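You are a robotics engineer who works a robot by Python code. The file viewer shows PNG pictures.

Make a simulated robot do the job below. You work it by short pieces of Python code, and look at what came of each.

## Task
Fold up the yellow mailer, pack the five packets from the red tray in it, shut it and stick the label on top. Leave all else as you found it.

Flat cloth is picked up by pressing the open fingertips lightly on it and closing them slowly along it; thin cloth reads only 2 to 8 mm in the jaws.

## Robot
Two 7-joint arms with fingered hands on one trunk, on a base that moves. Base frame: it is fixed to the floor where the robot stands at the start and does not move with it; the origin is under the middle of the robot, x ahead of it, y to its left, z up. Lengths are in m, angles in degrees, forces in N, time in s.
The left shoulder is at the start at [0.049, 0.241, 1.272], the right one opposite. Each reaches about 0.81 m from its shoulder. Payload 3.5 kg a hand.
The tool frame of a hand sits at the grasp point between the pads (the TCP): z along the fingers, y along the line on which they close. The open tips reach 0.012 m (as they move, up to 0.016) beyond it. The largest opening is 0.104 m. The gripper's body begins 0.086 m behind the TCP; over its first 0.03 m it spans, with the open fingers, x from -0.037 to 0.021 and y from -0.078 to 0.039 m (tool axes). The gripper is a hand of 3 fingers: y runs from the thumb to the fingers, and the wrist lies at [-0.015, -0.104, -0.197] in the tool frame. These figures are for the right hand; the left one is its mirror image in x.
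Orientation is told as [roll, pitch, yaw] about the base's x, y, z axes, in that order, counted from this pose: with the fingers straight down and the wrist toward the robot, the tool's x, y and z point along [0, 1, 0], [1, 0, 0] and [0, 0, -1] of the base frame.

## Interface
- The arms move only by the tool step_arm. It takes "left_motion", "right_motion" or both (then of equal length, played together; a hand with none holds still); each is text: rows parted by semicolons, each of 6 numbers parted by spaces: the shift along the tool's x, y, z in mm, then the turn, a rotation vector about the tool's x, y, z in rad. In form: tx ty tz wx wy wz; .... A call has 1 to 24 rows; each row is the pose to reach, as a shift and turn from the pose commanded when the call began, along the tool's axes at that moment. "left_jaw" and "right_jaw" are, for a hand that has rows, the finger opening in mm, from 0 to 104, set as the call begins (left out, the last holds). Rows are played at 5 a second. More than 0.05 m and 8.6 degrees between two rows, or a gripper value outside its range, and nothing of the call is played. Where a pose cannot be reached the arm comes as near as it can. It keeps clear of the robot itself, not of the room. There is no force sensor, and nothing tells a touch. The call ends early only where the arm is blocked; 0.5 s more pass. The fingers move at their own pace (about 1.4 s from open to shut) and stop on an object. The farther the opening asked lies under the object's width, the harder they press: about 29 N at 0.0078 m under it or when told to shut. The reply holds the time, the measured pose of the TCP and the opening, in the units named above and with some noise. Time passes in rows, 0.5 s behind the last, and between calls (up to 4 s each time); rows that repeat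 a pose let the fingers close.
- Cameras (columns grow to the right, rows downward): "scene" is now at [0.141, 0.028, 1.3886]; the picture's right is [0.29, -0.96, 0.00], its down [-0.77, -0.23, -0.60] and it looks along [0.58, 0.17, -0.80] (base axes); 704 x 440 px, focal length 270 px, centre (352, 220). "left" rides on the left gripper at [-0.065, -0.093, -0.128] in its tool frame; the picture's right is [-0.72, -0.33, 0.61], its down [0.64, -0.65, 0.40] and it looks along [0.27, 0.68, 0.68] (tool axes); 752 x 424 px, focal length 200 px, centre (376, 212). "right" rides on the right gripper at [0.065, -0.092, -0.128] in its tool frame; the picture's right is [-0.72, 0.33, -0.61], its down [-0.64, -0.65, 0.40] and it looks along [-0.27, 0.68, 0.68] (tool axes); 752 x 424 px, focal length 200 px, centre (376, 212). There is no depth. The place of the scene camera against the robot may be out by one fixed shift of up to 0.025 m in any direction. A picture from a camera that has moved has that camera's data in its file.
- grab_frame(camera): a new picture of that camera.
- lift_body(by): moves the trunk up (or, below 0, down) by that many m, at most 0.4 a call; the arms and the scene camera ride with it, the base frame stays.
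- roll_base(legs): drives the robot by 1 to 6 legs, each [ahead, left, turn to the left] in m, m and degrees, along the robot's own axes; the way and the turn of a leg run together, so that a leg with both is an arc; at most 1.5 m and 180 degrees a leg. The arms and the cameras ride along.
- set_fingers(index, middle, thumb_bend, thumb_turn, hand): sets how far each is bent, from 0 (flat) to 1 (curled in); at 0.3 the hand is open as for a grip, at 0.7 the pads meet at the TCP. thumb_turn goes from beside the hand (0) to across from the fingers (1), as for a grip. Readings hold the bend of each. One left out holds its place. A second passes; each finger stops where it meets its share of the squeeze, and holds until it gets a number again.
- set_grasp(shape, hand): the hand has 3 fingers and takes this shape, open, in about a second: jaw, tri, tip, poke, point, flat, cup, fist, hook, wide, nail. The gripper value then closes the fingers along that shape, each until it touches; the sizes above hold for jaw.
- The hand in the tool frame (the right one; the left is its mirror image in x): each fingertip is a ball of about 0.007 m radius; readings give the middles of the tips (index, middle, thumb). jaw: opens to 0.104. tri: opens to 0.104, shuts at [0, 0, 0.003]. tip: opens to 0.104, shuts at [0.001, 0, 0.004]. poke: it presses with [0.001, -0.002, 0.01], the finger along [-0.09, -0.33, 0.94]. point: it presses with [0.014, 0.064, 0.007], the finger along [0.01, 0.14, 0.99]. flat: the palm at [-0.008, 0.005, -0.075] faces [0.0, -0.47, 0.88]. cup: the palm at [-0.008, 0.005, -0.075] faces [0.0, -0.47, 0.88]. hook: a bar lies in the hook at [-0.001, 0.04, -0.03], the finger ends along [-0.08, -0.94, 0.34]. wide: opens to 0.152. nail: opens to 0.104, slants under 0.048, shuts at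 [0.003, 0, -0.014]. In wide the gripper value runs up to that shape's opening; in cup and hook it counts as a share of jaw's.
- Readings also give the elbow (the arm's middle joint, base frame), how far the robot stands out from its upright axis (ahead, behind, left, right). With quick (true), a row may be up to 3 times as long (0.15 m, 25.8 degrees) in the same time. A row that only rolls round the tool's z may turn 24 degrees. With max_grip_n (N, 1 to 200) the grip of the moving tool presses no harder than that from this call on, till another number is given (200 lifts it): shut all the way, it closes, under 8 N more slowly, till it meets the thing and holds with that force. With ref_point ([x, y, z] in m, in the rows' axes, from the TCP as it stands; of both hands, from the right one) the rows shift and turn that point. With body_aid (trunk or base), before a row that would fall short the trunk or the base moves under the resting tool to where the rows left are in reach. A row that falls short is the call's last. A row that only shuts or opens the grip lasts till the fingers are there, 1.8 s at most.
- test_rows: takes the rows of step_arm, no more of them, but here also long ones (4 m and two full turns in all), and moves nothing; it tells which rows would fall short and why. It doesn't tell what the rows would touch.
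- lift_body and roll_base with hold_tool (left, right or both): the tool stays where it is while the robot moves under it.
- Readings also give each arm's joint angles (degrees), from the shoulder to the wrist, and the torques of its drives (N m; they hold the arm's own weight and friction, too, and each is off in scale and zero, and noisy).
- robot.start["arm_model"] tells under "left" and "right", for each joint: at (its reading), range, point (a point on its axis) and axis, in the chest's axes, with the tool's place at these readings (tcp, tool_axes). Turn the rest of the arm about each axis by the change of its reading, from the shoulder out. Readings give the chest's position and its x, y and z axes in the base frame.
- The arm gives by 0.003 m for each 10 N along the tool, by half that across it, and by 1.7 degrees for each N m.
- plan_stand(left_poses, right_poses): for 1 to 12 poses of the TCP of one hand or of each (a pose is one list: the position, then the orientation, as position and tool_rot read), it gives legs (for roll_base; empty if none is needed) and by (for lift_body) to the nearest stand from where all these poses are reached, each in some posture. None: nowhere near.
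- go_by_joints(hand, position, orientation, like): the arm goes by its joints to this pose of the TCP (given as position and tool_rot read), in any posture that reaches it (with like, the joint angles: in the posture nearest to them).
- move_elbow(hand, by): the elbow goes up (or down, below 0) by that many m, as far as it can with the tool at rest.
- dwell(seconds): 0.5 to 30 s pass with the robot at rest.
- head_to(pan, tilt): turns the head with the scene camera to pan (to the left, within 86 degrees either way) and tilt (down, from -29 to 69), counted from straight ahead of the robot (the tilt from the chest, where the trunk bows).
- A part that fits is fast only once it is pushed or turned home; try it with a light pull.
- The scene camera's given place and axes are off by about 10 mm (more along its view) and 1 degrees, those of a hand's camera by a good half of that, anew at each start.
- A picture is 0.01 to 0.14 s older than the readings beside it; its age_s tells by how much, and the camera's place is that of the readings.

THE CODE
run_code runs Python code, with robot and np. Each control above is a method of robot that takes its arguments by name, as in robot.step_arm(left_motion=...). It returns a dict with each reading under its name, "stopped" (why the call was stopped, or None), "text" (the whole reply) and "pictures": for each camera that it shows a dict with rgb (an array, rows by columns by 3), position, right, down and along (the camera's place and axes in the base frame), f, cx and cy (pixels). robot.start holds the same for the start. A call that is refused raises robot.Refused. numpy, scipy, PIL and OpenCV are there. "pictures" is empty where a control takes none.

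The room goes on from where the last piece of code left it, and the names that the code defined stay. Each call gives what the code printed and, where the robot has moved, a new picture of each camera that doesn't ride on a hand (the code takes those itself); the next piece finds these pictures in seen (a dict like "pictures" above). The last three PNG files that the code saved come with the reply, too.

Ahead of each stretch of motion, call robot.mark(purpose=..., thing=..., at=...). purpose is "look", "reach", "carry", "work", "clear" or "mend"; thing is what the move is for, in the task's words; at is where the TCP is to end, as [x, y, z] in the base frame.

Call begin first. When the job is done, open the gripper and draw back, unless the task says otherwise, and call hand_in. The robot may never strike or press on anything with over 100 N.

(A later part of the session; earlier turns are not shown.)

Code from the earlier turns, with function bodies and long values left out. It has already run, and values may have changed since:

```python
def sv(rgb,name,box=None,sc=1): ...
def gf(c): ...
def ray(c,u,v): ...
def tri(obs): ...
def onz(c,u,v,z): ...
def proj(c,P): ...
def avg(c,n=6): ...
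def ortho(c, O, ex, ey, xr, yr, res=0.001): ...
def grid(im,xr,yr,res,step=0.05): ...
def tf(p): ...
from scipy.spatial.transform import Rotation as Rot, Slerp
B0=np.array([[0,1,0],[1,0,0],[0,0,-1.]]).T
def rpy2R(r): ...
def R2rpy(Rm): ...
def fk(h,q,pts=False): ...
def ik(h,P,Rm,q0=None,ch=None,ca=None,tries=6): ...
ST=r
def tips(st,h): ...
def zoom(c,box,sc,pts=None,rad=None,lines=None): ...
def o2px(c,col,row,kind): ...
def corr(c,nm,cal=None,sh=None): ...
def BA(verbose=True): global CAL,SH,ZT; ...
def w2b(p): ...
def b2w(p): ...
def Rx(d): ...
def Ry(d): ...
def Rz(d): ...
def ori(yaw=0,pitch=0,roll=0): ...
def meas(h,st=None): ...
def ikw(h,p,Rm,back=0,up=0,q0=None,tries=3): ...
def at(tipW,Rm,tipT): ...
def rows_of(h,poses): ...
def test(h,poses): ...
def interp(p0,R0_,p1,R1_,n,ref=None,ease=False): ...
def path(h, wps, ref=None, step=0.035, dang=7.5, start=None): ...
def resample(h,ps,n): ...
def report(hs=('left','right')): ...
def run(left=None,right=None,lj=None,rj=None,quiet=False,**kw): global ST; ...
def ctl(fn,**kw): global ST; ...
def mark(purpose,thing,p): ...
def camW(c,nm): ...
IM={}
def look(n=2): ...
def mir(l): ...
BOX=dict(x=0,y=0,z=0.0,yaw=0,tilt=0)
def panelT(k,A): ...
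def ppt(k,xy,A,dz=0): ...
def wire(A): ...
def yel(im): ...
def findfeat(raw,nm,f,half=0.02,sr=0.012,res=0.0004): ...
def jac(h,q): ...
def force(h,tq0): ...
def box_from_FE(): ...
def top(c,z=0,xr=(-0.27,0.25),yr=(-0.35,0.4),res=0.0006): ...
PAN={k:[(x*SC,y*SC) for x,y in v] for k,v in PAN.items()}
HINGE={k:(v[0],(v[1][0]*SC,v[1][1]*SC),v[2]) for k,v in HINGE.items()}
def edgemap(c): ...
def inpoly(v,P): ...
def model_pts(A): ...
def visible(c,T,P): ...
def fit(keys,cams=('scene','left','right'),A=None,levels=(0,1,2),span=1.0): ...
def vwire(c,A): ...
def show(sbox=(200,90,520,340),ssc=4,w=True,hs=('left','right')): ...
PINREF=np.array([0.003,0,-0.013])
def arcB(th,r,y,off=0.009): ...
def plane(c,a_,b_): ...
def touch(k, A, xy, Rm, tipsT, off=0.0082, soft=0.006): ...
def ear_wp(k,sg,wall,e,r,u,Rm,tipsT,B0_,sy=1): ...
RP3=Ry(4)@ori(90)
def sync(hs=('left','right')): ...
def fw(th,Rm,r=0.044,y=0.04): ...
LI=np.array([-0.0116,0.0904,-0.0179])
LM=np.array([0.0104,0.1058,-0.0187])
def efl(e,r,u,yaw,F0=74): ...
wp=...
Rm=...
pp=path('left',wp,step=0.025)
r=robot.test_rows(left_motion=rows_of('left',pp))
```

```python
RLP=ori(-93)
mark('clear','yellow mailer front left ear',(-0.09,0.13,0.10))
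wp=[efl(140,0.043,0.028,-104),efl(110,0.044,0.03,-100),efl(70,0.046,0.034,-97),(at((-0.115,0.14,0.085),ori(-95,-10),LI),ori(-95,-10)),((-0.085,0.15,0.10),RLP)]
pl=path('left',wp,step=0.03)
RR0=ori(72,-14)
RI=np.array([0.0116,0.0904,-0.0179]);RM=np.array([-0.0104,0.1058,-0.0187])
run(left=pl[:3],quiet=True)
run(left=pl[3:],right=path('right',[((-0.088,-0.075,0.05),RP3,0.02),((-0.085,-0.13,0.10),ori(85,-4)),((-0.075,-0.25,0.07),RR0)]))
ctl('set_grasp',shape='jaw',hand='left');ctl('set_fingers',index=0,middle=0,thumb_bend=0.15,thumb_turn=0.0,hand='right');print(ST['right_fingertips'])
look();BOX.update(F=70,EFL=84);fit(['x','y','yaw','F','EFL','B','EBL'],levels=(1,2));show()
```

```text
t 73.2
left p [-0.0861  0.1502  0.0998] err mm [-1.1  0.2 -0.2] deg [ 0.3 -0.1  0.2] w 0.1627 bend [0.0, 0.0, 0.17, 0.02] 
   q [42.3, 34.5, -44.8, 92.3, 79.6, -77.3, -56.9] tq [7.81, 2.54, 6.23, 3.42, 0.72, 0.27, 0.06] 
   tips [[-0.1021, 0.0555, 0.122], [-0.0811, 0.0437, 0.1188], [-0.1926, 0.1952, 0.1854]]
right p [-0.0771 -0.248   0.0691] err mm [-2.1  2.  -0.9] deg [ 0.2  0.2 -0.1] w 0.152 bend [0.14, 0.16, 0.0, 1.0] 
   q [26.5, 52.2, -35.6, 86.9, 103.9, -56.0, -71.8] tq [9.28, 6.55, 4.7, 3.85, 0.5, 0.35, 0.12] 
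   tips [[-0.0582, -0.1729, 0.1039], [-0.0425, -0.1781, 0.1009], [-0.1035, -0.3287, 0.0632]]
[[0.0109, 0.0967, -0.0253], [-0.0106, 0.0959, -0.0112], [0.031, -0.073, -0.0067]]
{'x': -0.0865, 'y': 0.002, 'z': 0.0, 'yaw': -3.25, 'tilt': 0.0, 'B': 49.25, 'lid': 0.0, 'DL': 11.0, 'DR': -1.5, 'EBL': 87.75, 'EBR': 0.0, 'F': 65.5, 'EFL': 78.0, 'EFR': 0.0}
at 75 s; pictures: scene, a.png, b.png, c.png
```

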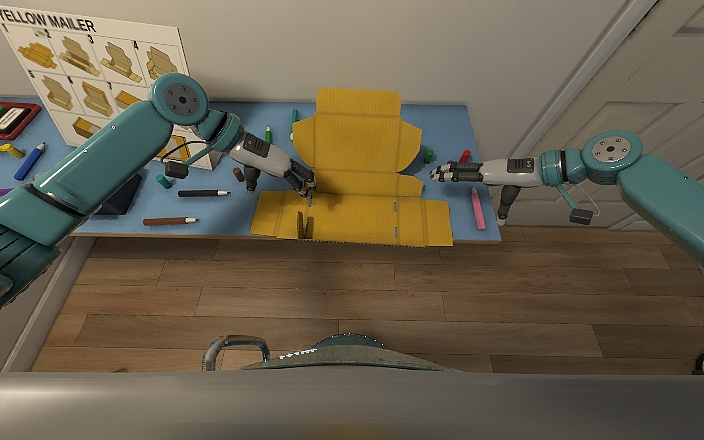

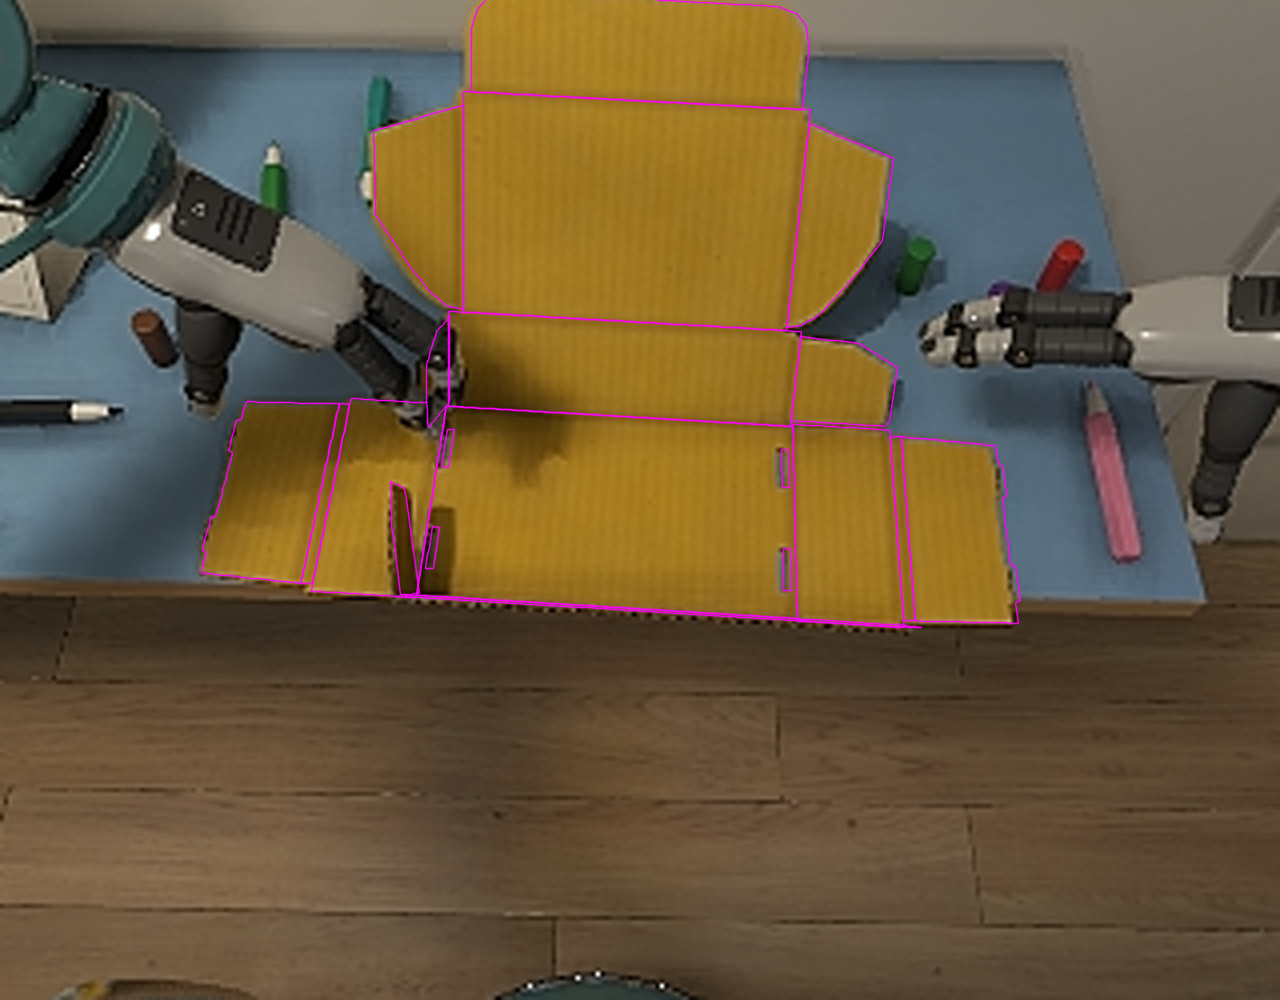

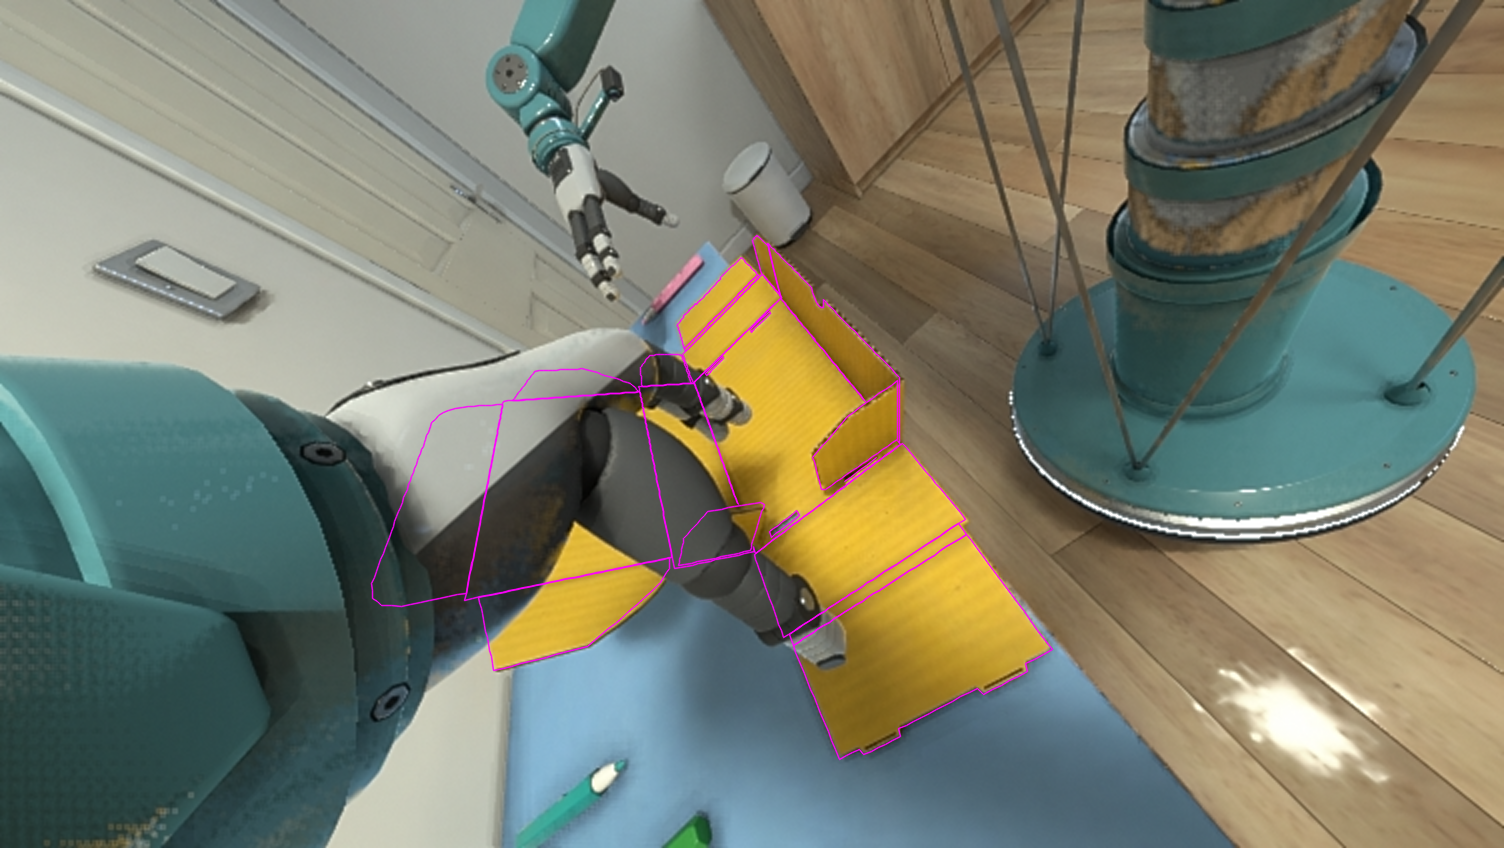

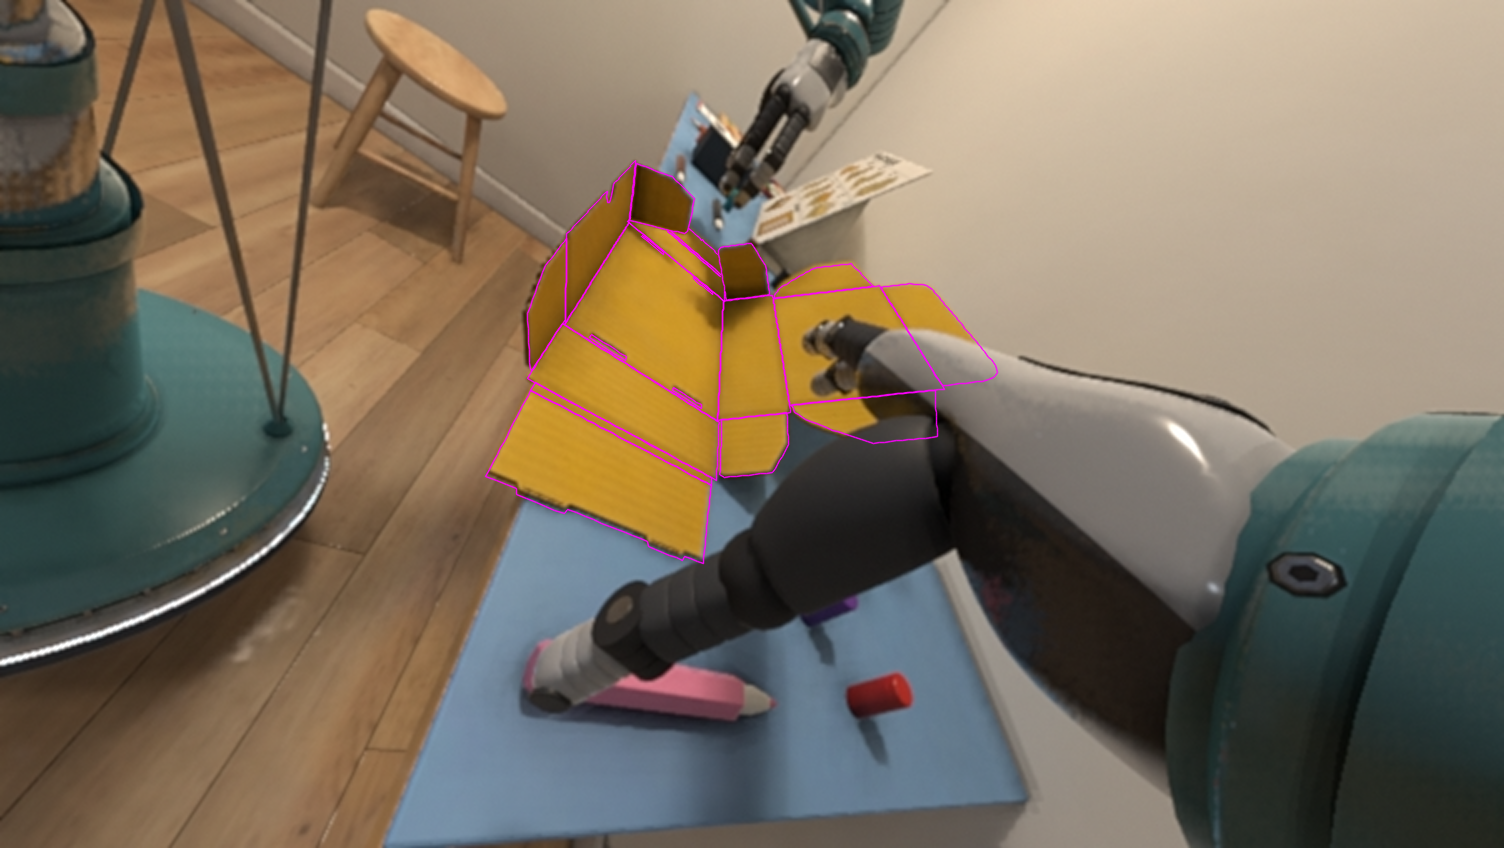

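```python
mark('reach','yellow mailer base',(-0.085,0.024,0.006))
RR1=ori(63,-13)
run(left=path('left',[((-0.085,0.05,0.095),RLP),((-0.085,0.024,0.06),RLP),((-0.085,0.024,0.018),RLP,0.02),((-0.085,0.024,0.006),RLP,0.006)]),lj=60,right=path('right',[((0.0,-0.185,0.075),RR1)],ref=RI))
print(ST['right_fingertips'])
look();show()
```

```text
t 77.9
left p [-0.0824  0.0231  0.012 ] err mm [ 2.6 -0.9  6. ] deg [0.  0.1 0.1] w 0.0593 bend [0.47, 0.48, 0.47, 1.0] 
   q [42.2, 13.7, -53.8, 71.7, 68.2, -65.7, -58.6] tq [5.67, 1.28, 1.37, 1.17, -0.84, 0.16, -0.05] 
   tips [[-0.0901, -0.0122, 0.0083], [-0.0729, -0.0125, 0.0094], [-0.0802, 0.0622, 0.0092]]
right p [-0.0273 -0.2652  0.0365] err mm [ 0.5 -0.1 -0.7] deg [-0.   0.1 -0.1] w 0.1616 bend [0.0, 0.0, 0.2, 0.23] 
   q [31.3, 44.7, -36.3, 72.3, 100.4, -53.5, -72.7] tq [9.87, 6.38, 4.16, 4.03, 0.52, 0.31, 0.15] 
   tips [[0.0034, -0.1814, 0.0828], [0.0278, -0.1818, 0.079], [-0.1441, -0.2786, 0.0807]]
[[0.0109, 0.0967, -0.0253], [-0.011, 0.1064, -0.0192], [0.098, -0.0536, -0.0575]]
at 78 s; pictures: scene, a.png, b.png, c.png
```

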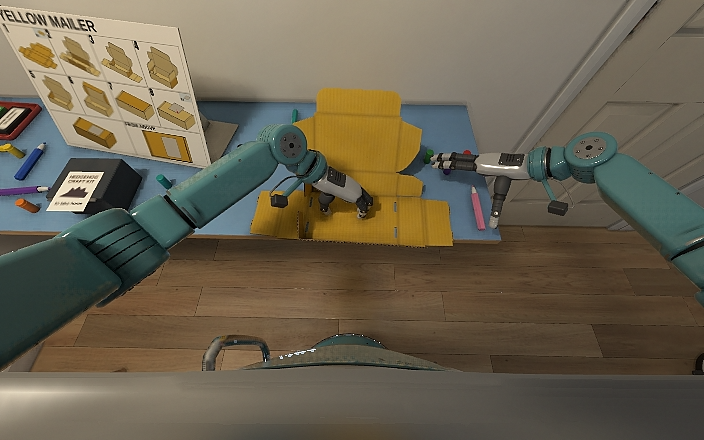

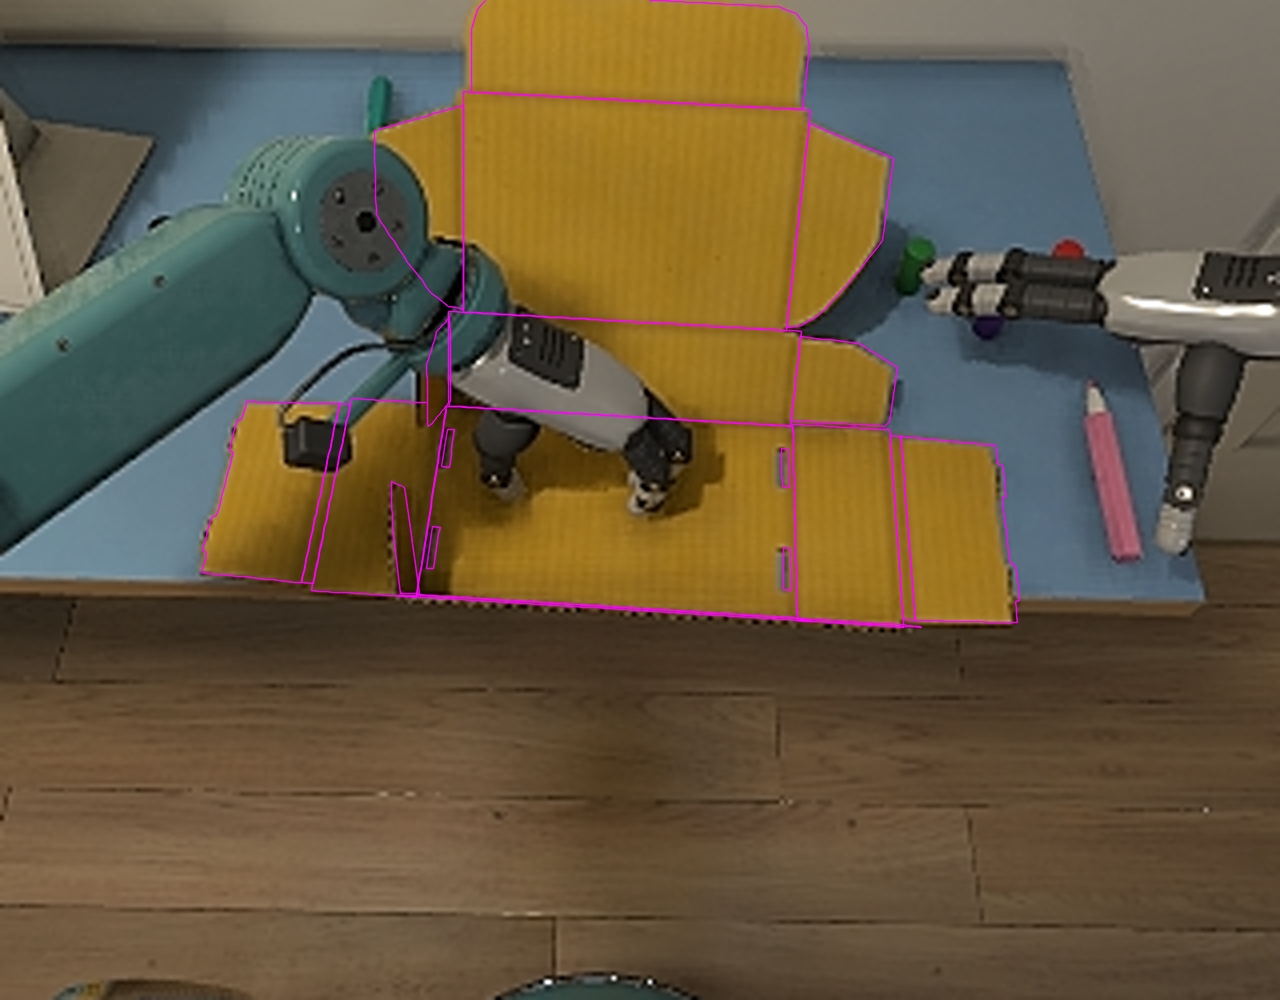

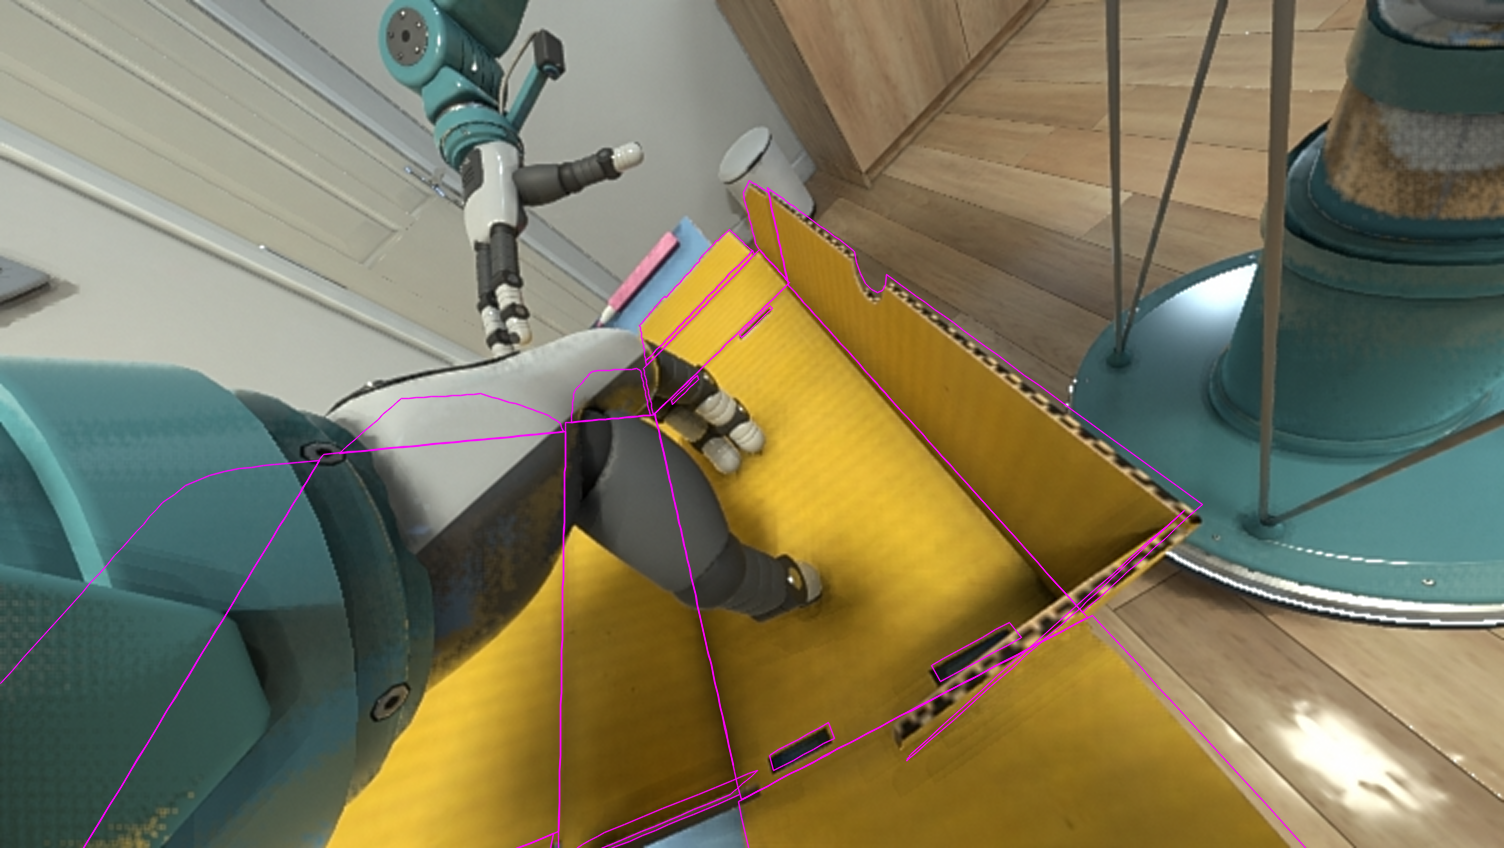

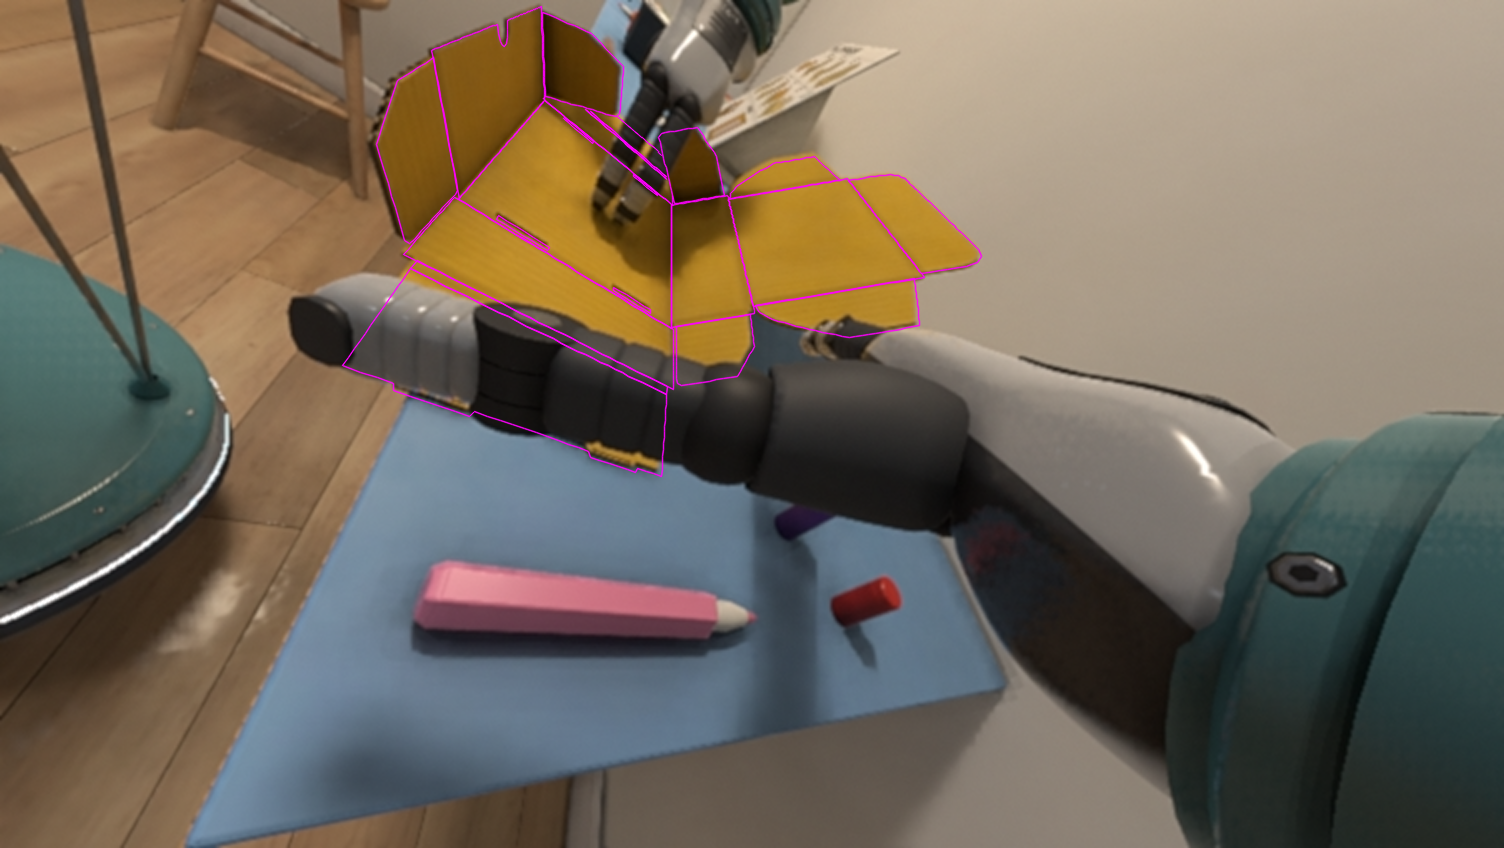

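```python
RI=np.array([0.0109,0.0967,-0.0253]);RM=np.array([-0.011,0.1064,-0.0192])
BOX.update(x=-0.087,y=0.0025,yaw=-3.1,F=66,EFL=81,EBL=83)
def ebr(e,r,u,yaw,B0_=52): return ear_wp('EBR',1,'B',e,r,u,ori(yaw,-14,3),[RI,RM],B0_,-1)
st0=ori(63,-13,5)
run(right=path('right',[((0.0,-0.183,0.04),st0)],ref=RI,step=0.02));print(ST['right_fingertips'])
wp=[(at((0.002,-0.178,0.015),st0,RI),st0),(at((0.002,-0.155,0.013),st0,RI),st0),ebr(-8,0.047,0.03,64),ebr(20,0.046,0.026,66),ebr(45,0.045,0.025,68),ebr(70,0.044,0.026,69),ebr(95,0.043,0.026,70),ebr(120,0.043,0.025,70),ebr(145,0.043,0.024,70),ebr(168,0.043,0.024,70)]
for p,Rm in wp: print((p+Rm@RI).round(3),(p+Rm@RM).round(3),(p+Rm@ST['right_fingertips'][2]).round(3),(p+Rm@[0.065,-0.092,-0.128]).round(3))
```

```text
t 79.6
right p [-0.0317 -0.2657 -0.0078] err mm [ 0.7 -0.1 -0.6] deg [-0.   0.   0.1] w 0.1624 bend [0.0, 0.0, 0.2, 0.01] 
   q [34.0, 37.6, -36.1, 56.1, 103.3, -59.3, -82.8] tq [11.12, 4.79, 3.17, 4.17, 0.64, 0.05, 0.16] 
   tips [[0.0005, -0.183, 0.0394], [0.0246, -0.1826, 0.0338], [-0.1478, -0.2738, 0.076]]
[[0.0109, 0.0967, -0.0253], [-0.011, 0.1064, -0.0192], [0.1078, -0.0393, -0.086]]
[ 0.002 -0.178  0.015] [ 0.026 -0.178  0.009] [-0.146 -0.268  0.052] [-0.132 -0.343  0.077]
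[ 0.002 -0.155  0.013] [ 0.026 -0.155  0.007] [-0.146 -0.245  0.05 ] [-0.132 -0.32   0.075]
[-0.003 -0.152  0.017] [ 0.022 -0.151  0.012] [-0.152 -0.244  0.047] [-0.138 -0.318  0.073]
[-0.024 -0.152  0.026] [ 0.    -0.15   0.021] [-0.17  -0.249  0.057] [-0.153 -0.323  0.083]
[-0.04  -0.143  0.035] [-0.016 -0.141  0.031] [-0.182 -0.245  0.066] [-0.163 -0.319  0.092]
[-0.054 -0.129  0.045] [-0.03  -0.126  0.04 ] [-0.195 -0.234  0.076] [-0.174 -0.306  0.102]
[-0.065 -0.113  0.051] [-0.041 -0.109  0.046] [-0.203 -0.219  0.082] [-0.182 -0.292  0.108]
[-0.065 -0.094  0.051] [-0.041 -0.091  0.046] [-0.203 -0.201  0.082] [-0.182 -0.273  0.107]
[-0.056 -0.078  0.044] [-0.032 -0.075  0.039] [-0.195 -0.185  0.075] [-0.173 -0.257  0.101]
[-0.045 -0.068  0.034] [-0.021 -0.065  0.029] [-0.183 -0.175  0.065] [-0.162 -0.248  0.09 ]
at 80 s; pictures: scene
```

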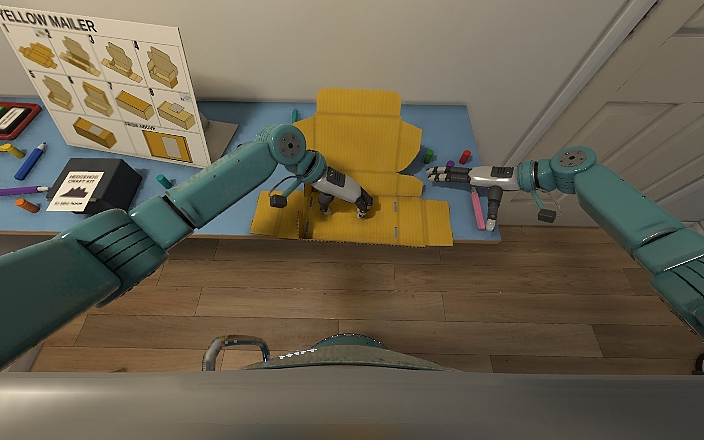

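```python
import inspect
look(); show(); report()
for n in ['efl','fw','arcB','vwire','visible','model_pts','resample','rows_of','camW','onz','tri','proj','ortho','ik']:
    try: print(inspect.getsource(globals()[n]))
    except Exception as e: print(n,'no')
print(PAN); print(HINGE)
```

```text
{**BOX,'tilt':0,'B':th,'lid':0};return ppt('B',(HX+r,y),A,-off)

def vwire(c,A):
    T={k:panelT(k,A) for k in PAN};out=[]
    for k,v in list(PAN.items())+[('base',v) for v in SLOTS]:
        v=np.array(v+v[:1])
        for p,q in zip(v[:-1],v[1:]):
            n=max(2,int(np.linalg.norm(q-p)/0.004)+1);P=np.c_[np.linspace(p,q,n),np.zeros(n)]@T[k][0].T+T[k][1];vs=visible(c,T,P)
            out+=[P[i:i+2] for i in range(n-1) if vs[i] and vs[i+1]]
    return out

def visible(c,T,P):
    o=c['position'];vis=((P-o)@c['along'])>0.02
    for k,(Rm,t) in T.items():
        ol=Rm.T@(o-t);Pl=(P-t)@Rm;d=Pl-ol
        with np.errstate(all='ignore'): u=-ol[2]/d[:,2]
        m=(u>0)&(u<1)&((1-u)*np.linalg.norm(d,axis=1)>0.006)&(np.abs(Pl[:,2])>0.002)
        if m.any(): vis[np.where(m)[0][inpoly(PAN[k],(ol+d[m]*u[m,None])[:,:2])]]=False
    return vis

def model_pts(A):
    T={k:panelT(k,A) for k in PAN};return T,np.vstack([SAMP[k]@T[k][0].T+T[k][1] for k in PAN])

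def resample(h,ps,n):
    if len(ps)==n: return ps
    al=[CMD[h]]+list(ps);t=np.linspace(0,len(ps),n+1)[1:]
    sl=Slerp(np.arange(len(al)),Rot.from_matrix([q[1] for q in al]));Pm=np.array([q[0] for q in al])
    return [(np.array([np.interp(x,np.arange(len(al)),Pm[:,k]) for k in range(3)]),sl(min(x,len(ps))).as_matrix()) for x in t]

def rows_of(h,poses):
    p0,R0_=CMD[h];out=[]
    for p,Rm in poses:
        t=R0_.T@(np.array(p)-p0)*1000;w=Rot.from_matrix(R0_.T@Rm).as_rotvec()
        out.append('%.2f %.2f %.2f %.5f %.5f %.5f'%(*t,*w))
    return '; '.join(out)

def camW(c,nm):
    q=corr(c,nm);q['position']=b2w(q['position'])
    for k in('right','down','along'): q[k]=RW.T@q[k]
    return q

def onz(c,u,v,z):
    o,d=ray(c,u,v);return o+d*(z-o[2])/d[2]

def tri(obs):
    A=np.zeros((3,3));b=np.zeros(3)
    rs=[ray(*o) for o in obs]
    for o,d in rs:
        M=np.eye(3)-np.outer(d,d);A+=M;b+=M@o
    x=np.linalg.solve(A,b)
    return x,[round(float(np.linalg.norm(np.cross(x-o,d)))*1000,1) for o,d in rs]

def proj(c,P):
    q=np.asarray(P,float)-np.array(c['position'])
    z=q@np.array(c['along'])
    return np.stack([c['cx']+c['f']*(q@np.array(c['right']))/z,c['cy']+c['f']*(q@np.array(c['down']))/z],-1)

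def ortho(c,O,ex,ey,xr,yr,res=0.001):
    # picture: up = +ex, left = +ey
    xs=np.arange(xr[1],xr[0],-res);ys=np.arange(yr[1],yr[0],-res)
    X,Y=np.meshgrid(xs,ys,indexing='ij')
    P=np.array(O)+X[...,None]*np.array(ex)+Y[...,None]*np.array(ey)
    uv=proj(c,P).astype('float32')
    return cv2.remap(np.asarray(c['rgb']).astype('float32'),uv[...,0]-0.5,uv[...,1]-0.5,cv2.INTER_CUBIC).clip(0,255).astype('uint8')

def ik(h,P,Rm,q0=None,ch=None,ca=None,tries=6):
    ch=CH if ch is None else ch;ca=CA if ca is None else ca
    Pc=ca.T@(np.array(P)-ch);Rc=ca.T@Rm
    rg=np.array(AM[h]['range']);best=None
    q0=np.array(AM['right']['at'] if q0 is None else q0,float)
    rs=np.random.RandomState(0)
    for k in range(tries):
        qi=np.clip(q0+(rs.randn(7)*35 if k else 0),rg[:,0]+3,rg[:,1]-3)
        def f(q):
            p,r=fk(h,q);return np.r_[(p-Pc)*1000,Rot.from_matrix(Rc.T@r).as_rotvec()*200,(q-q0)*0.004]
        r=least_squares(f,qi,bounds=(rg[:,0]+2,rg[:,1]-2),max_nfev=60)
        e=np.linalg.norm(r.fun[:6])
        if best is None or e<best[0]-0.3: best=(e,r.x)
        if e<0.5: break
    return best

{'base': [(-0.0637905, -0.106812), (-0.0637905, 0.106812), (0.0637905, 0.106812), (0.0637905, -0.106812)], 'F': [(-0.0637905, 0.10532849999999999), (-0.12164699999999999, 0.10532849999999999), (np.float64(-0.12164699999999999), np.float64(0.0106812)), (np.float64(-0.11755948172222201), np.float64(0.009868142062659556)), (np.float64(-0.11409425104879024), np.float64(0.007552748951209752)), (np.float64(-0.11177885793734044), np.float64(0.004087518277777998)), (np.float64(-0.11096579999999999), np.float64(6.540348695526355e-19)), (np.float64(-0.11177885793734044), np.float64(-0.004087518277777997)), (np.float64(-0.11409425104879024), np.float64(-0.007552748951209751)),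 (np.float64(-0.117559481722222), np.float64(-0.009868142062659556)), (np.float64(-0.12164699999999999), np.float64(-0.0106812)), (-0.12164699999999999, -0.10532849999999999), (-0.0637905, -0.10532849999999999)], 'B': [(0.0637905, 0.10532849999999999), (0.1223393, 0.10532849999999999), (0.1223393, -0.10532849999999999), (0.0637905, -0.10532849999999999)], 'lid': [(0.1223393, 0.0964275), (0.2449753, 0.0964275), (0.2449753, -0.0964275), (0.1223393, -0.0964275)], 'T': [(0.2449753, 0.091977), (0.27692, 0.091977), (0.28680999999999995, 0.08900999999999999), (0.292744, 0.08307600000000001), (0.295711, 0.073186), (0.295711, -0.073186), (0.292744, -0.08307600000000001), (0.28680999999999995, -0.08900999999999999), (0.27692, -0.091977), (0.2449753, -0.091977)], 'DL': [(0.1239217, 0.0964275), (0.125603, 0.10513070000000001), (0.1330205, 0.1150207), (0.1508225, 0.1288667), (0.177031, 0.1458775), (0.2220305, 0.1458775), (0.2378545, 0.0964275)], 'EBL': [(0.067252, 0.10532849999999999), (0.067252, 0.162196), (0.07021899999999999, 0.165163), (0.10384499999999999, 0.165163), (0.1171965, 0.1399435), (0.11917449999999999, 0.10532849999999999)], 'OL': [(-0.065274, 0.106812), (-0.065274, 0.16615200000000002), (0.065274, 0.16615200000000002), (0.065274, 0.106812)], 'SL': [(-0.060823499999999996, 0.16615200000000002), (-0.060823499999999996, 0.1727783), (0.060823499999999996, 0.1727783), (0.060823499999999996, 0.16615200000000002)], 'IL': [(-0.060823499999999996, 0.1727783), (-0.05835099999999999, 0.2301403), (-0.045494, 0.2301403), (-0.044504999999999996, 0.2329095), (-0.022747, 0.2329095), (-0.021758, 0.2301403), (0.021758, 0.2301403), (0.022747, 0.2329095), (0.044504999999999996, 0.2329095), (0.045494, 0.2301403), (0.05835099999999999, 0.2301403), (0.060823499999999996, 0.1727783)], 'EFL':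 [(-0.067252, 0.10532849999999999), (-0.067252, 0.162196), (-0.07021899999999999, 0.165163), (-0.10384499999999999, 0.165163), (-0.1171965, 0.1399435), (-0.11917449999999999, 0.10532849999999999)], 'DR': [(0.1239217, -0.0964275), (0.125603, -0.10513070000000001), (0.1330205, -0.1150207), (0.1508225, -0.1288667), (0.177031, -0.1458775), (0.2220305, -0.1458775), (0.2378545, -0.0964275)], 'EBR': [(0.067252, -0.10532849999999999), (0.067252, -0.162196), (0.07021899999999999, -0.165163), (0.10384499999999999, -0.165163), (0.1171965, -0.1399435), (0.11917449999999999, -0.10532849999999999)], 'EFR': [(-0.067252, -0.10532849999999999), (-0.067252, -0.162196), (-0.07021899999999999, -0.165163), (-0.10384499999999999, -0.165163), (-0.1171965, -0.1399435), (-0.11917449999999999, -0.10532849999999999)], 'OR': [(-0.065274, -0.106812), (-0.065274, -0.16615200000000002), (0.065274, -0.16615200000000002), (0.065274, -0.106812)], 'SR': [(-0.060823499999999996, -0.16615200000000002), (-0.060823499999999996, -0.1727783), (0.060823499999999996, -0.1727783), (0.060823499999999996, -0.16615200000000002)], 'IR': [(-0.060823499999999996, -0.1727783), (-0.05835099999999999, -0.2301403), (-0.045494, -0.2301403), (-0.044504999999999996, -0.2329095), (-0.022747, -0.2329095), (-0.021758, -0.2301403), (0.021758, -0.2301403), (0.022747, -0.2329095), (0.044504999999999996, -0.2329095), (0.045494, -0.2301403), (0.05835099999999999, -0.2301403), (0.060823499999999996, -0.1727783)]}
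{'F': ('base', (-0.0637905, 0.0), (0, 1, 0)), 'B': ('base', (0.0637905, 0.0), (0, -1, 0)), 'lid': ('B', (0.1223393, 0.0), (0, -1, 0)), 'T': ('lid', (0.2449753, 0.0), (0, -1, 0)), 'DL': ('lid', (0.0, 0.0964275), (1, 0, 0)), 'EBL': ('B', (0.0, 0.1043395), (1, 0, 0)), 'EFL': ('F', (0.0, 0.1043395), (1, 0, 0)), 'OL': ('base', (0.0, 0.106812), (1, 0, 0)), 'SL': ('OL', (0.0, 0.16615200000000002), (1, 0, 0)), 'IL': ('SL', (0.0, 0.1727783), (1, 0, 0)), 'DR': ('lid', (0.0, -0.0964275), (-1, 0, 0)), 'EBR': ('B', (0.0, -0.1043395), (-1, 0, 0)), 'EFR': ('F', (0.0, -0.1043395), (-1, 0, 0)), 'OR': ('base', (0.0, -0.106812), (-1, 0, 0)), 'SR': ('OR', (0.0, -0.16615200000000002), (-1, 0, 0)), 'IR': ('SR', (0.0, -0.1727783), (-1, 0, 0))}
at 80 s; pictures: a.png, b.png, c.png
```

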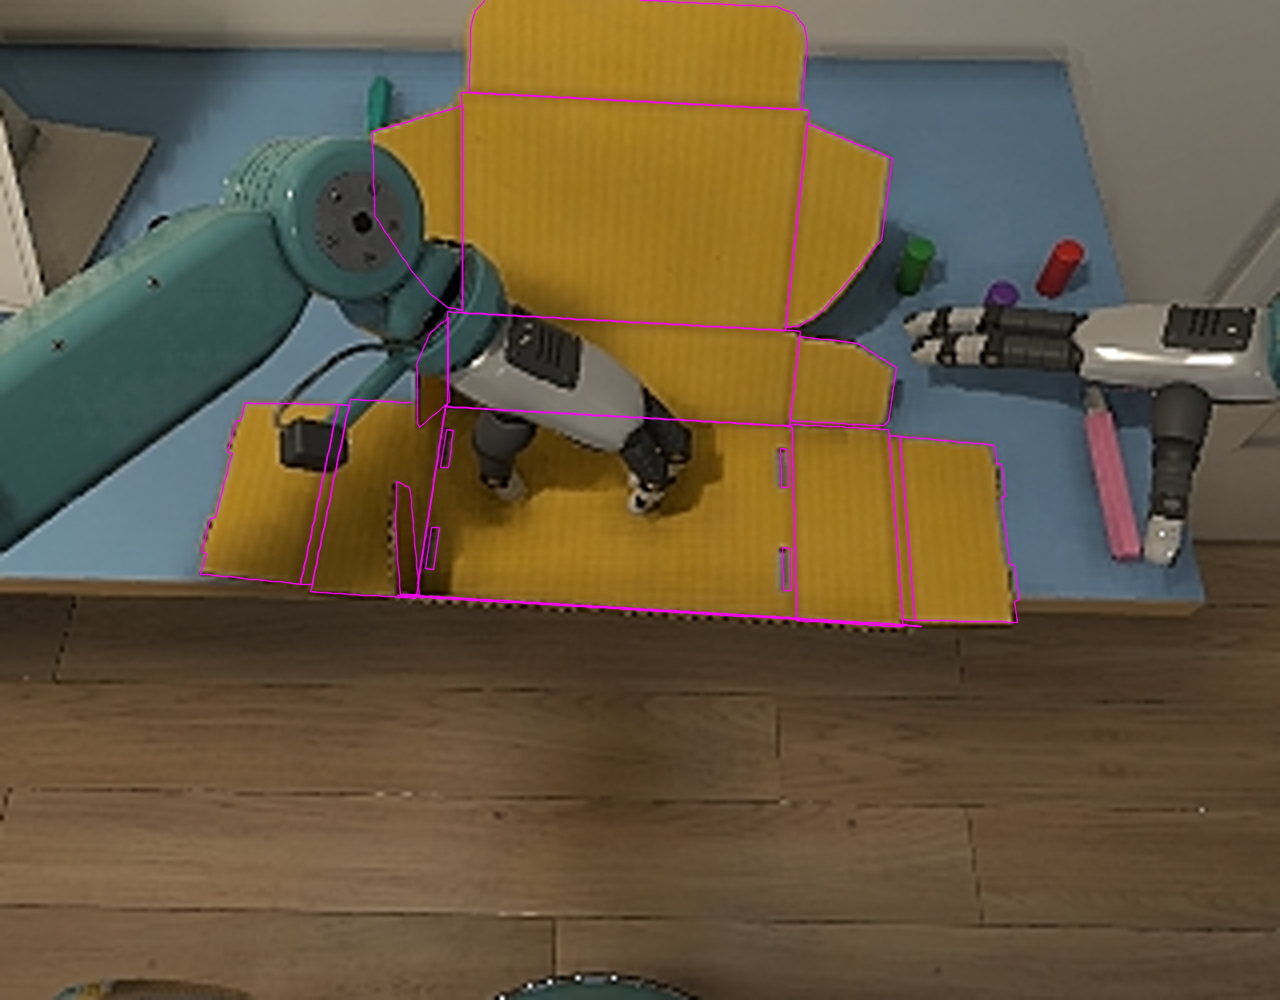

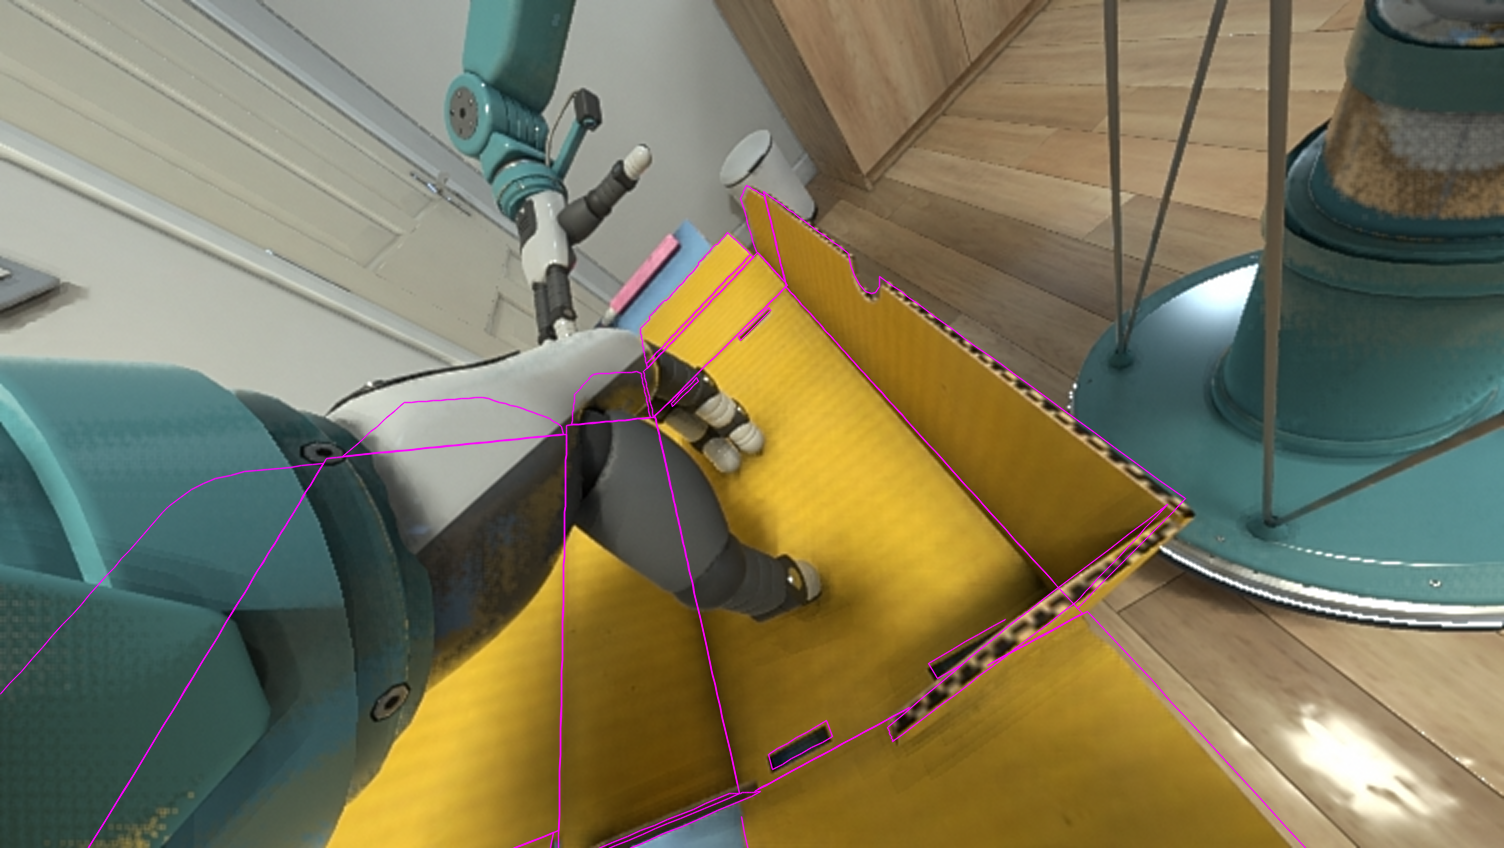

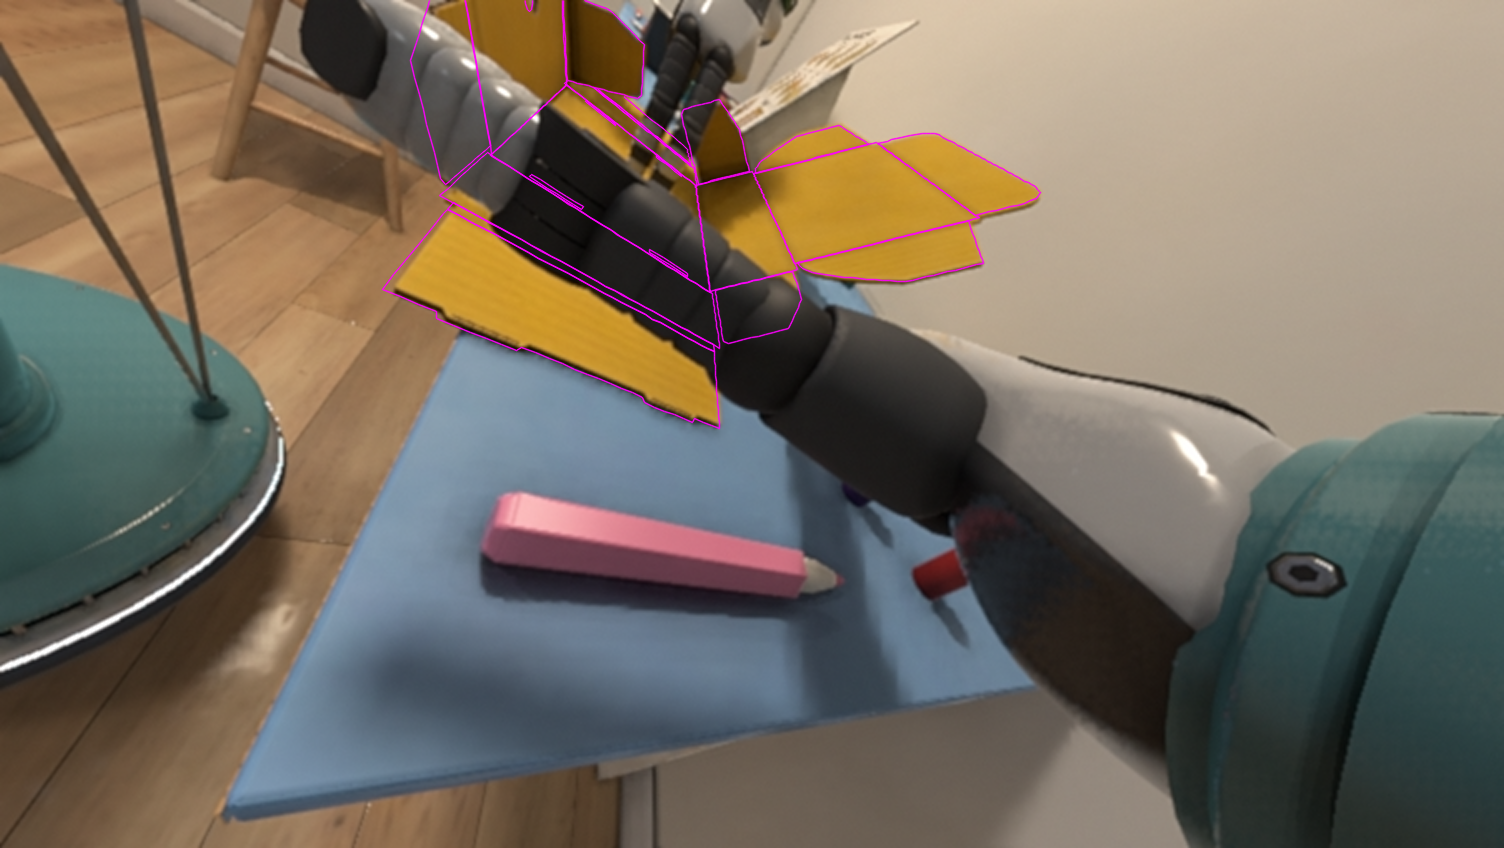

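```python
mark('work','right rear ear of the yellow mailer',wp[-1][0])
run(right=path('right',wp,step=0.025))
look(); BOX['EBR']=165; show(hs=('left','right'))
report()
for w in wp: print(np.round(w[0]+w[1]@RI,4),np.round(w[0]+w[1]@RM,4), np.round(Rot.from_matrix(w[1]@B0.T).as_euler('ZYX',degrees=True),0))
```

```text
t 82.3
right p [-0.0658 -0.1554 -0.0158] err mm [-0.2 -1.5 -1.1] deg [0. 0. 0.] w 0.1624 bend [0.0, 0.0, 0.18, 0.01] 
   q [29.4, 34.3, -42.8, 72.5, 94.8, -50.1, -72.5] tq [9.58, 4.12, 3.28, 4.39, 0.39, 0.45, 0.23] 
   tips [[-0.0448, -0.0698, 0.0327], [-0.0217, -0.0658, 0.0303], [-0.1837, -0.1773, 0.0631]]
left p [-0.0815  0.0217  0.0135] err mm [ 3.5 -2.3  7.5] deg [-0.  -0.1  0.2] w 0.0534 bend [0.49, 0.48, 0.51, 1.0] 
   q [42.2, 13.5, -53.9, 71.5, 68.1, -65.5, -58.6] tq [5.22, 1.3, 0.58, 0.11, -0.91, -0.22, -0.03] 
   tips [[-0.0893, -0.012, 0.0095], [-0.0727, -0.0139, 0.0101], [-0.0802, 0.0536, 0.0106]]
right p [-0.0658 -0.1554 -0.0158] err mm [-0.2 -1.5 -1.1] deg [0. 0. 0.] w 0.1624 bend [0.0, 0.0, 0.18, 0.01] 
   q [29.4, 34.3, -42.8, 72.5, 94.8, -50.1, -72.5] tq [9.58, 4.12, 3.28, 4.39, 0.39, 0.45, 0.23] 
   tips [[-0.0448, -0.0698, 0.0327], [-0.0217, -0.0658, 0.0303], [-0.1837, -0.1773, 0.0631]]
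[ 0.002 -0.178  0.015] [ 0.0261 -0.1776  0.0094] [ 63. -13.   5.]
[ 0.002 -0.155  0.013] [ 0.0261 -0.1546  0.0074] [ 63. -13.   5.]
[-0.0027 -0.152   0.0166] [ 0.0216 -0.1514  0.012 ] [ 64. -14.   3.]
[-0.0242 -0.1518  0.0259] [ 0.0001 -0.1503  0.0213] [ 66. -14.   3.]
[-0.0402 -0.1434  0.0352] [-0.016  -0.1412  0.0305] [ 68. -14.   3.]
[-0.0542 -0.1292  0.045 ] [-0.0301 -0.1265  0.0403] [ 69. -14.   3.]
[-0.0649 -0.1125  0.051 ] [-0.0409 -0.1094  0.0463] [ 70. -14.   3.]
[-0.0648 -0.0939  0.0509] [-0.0407 -0.0908  0.0462] [ 70. -14.   3.]
[-0.0562 -0.0778  0.0441] [-0.0321 -0.0747  0.0394] [ 70. -14.   3.]
[-0.0446 -0.0683  0.0338] [-0.0206 -0.0652  0.0291] [ 70. -14.   3.]
at 83 s; pictures: scene, a.png, b.png, c.png
```

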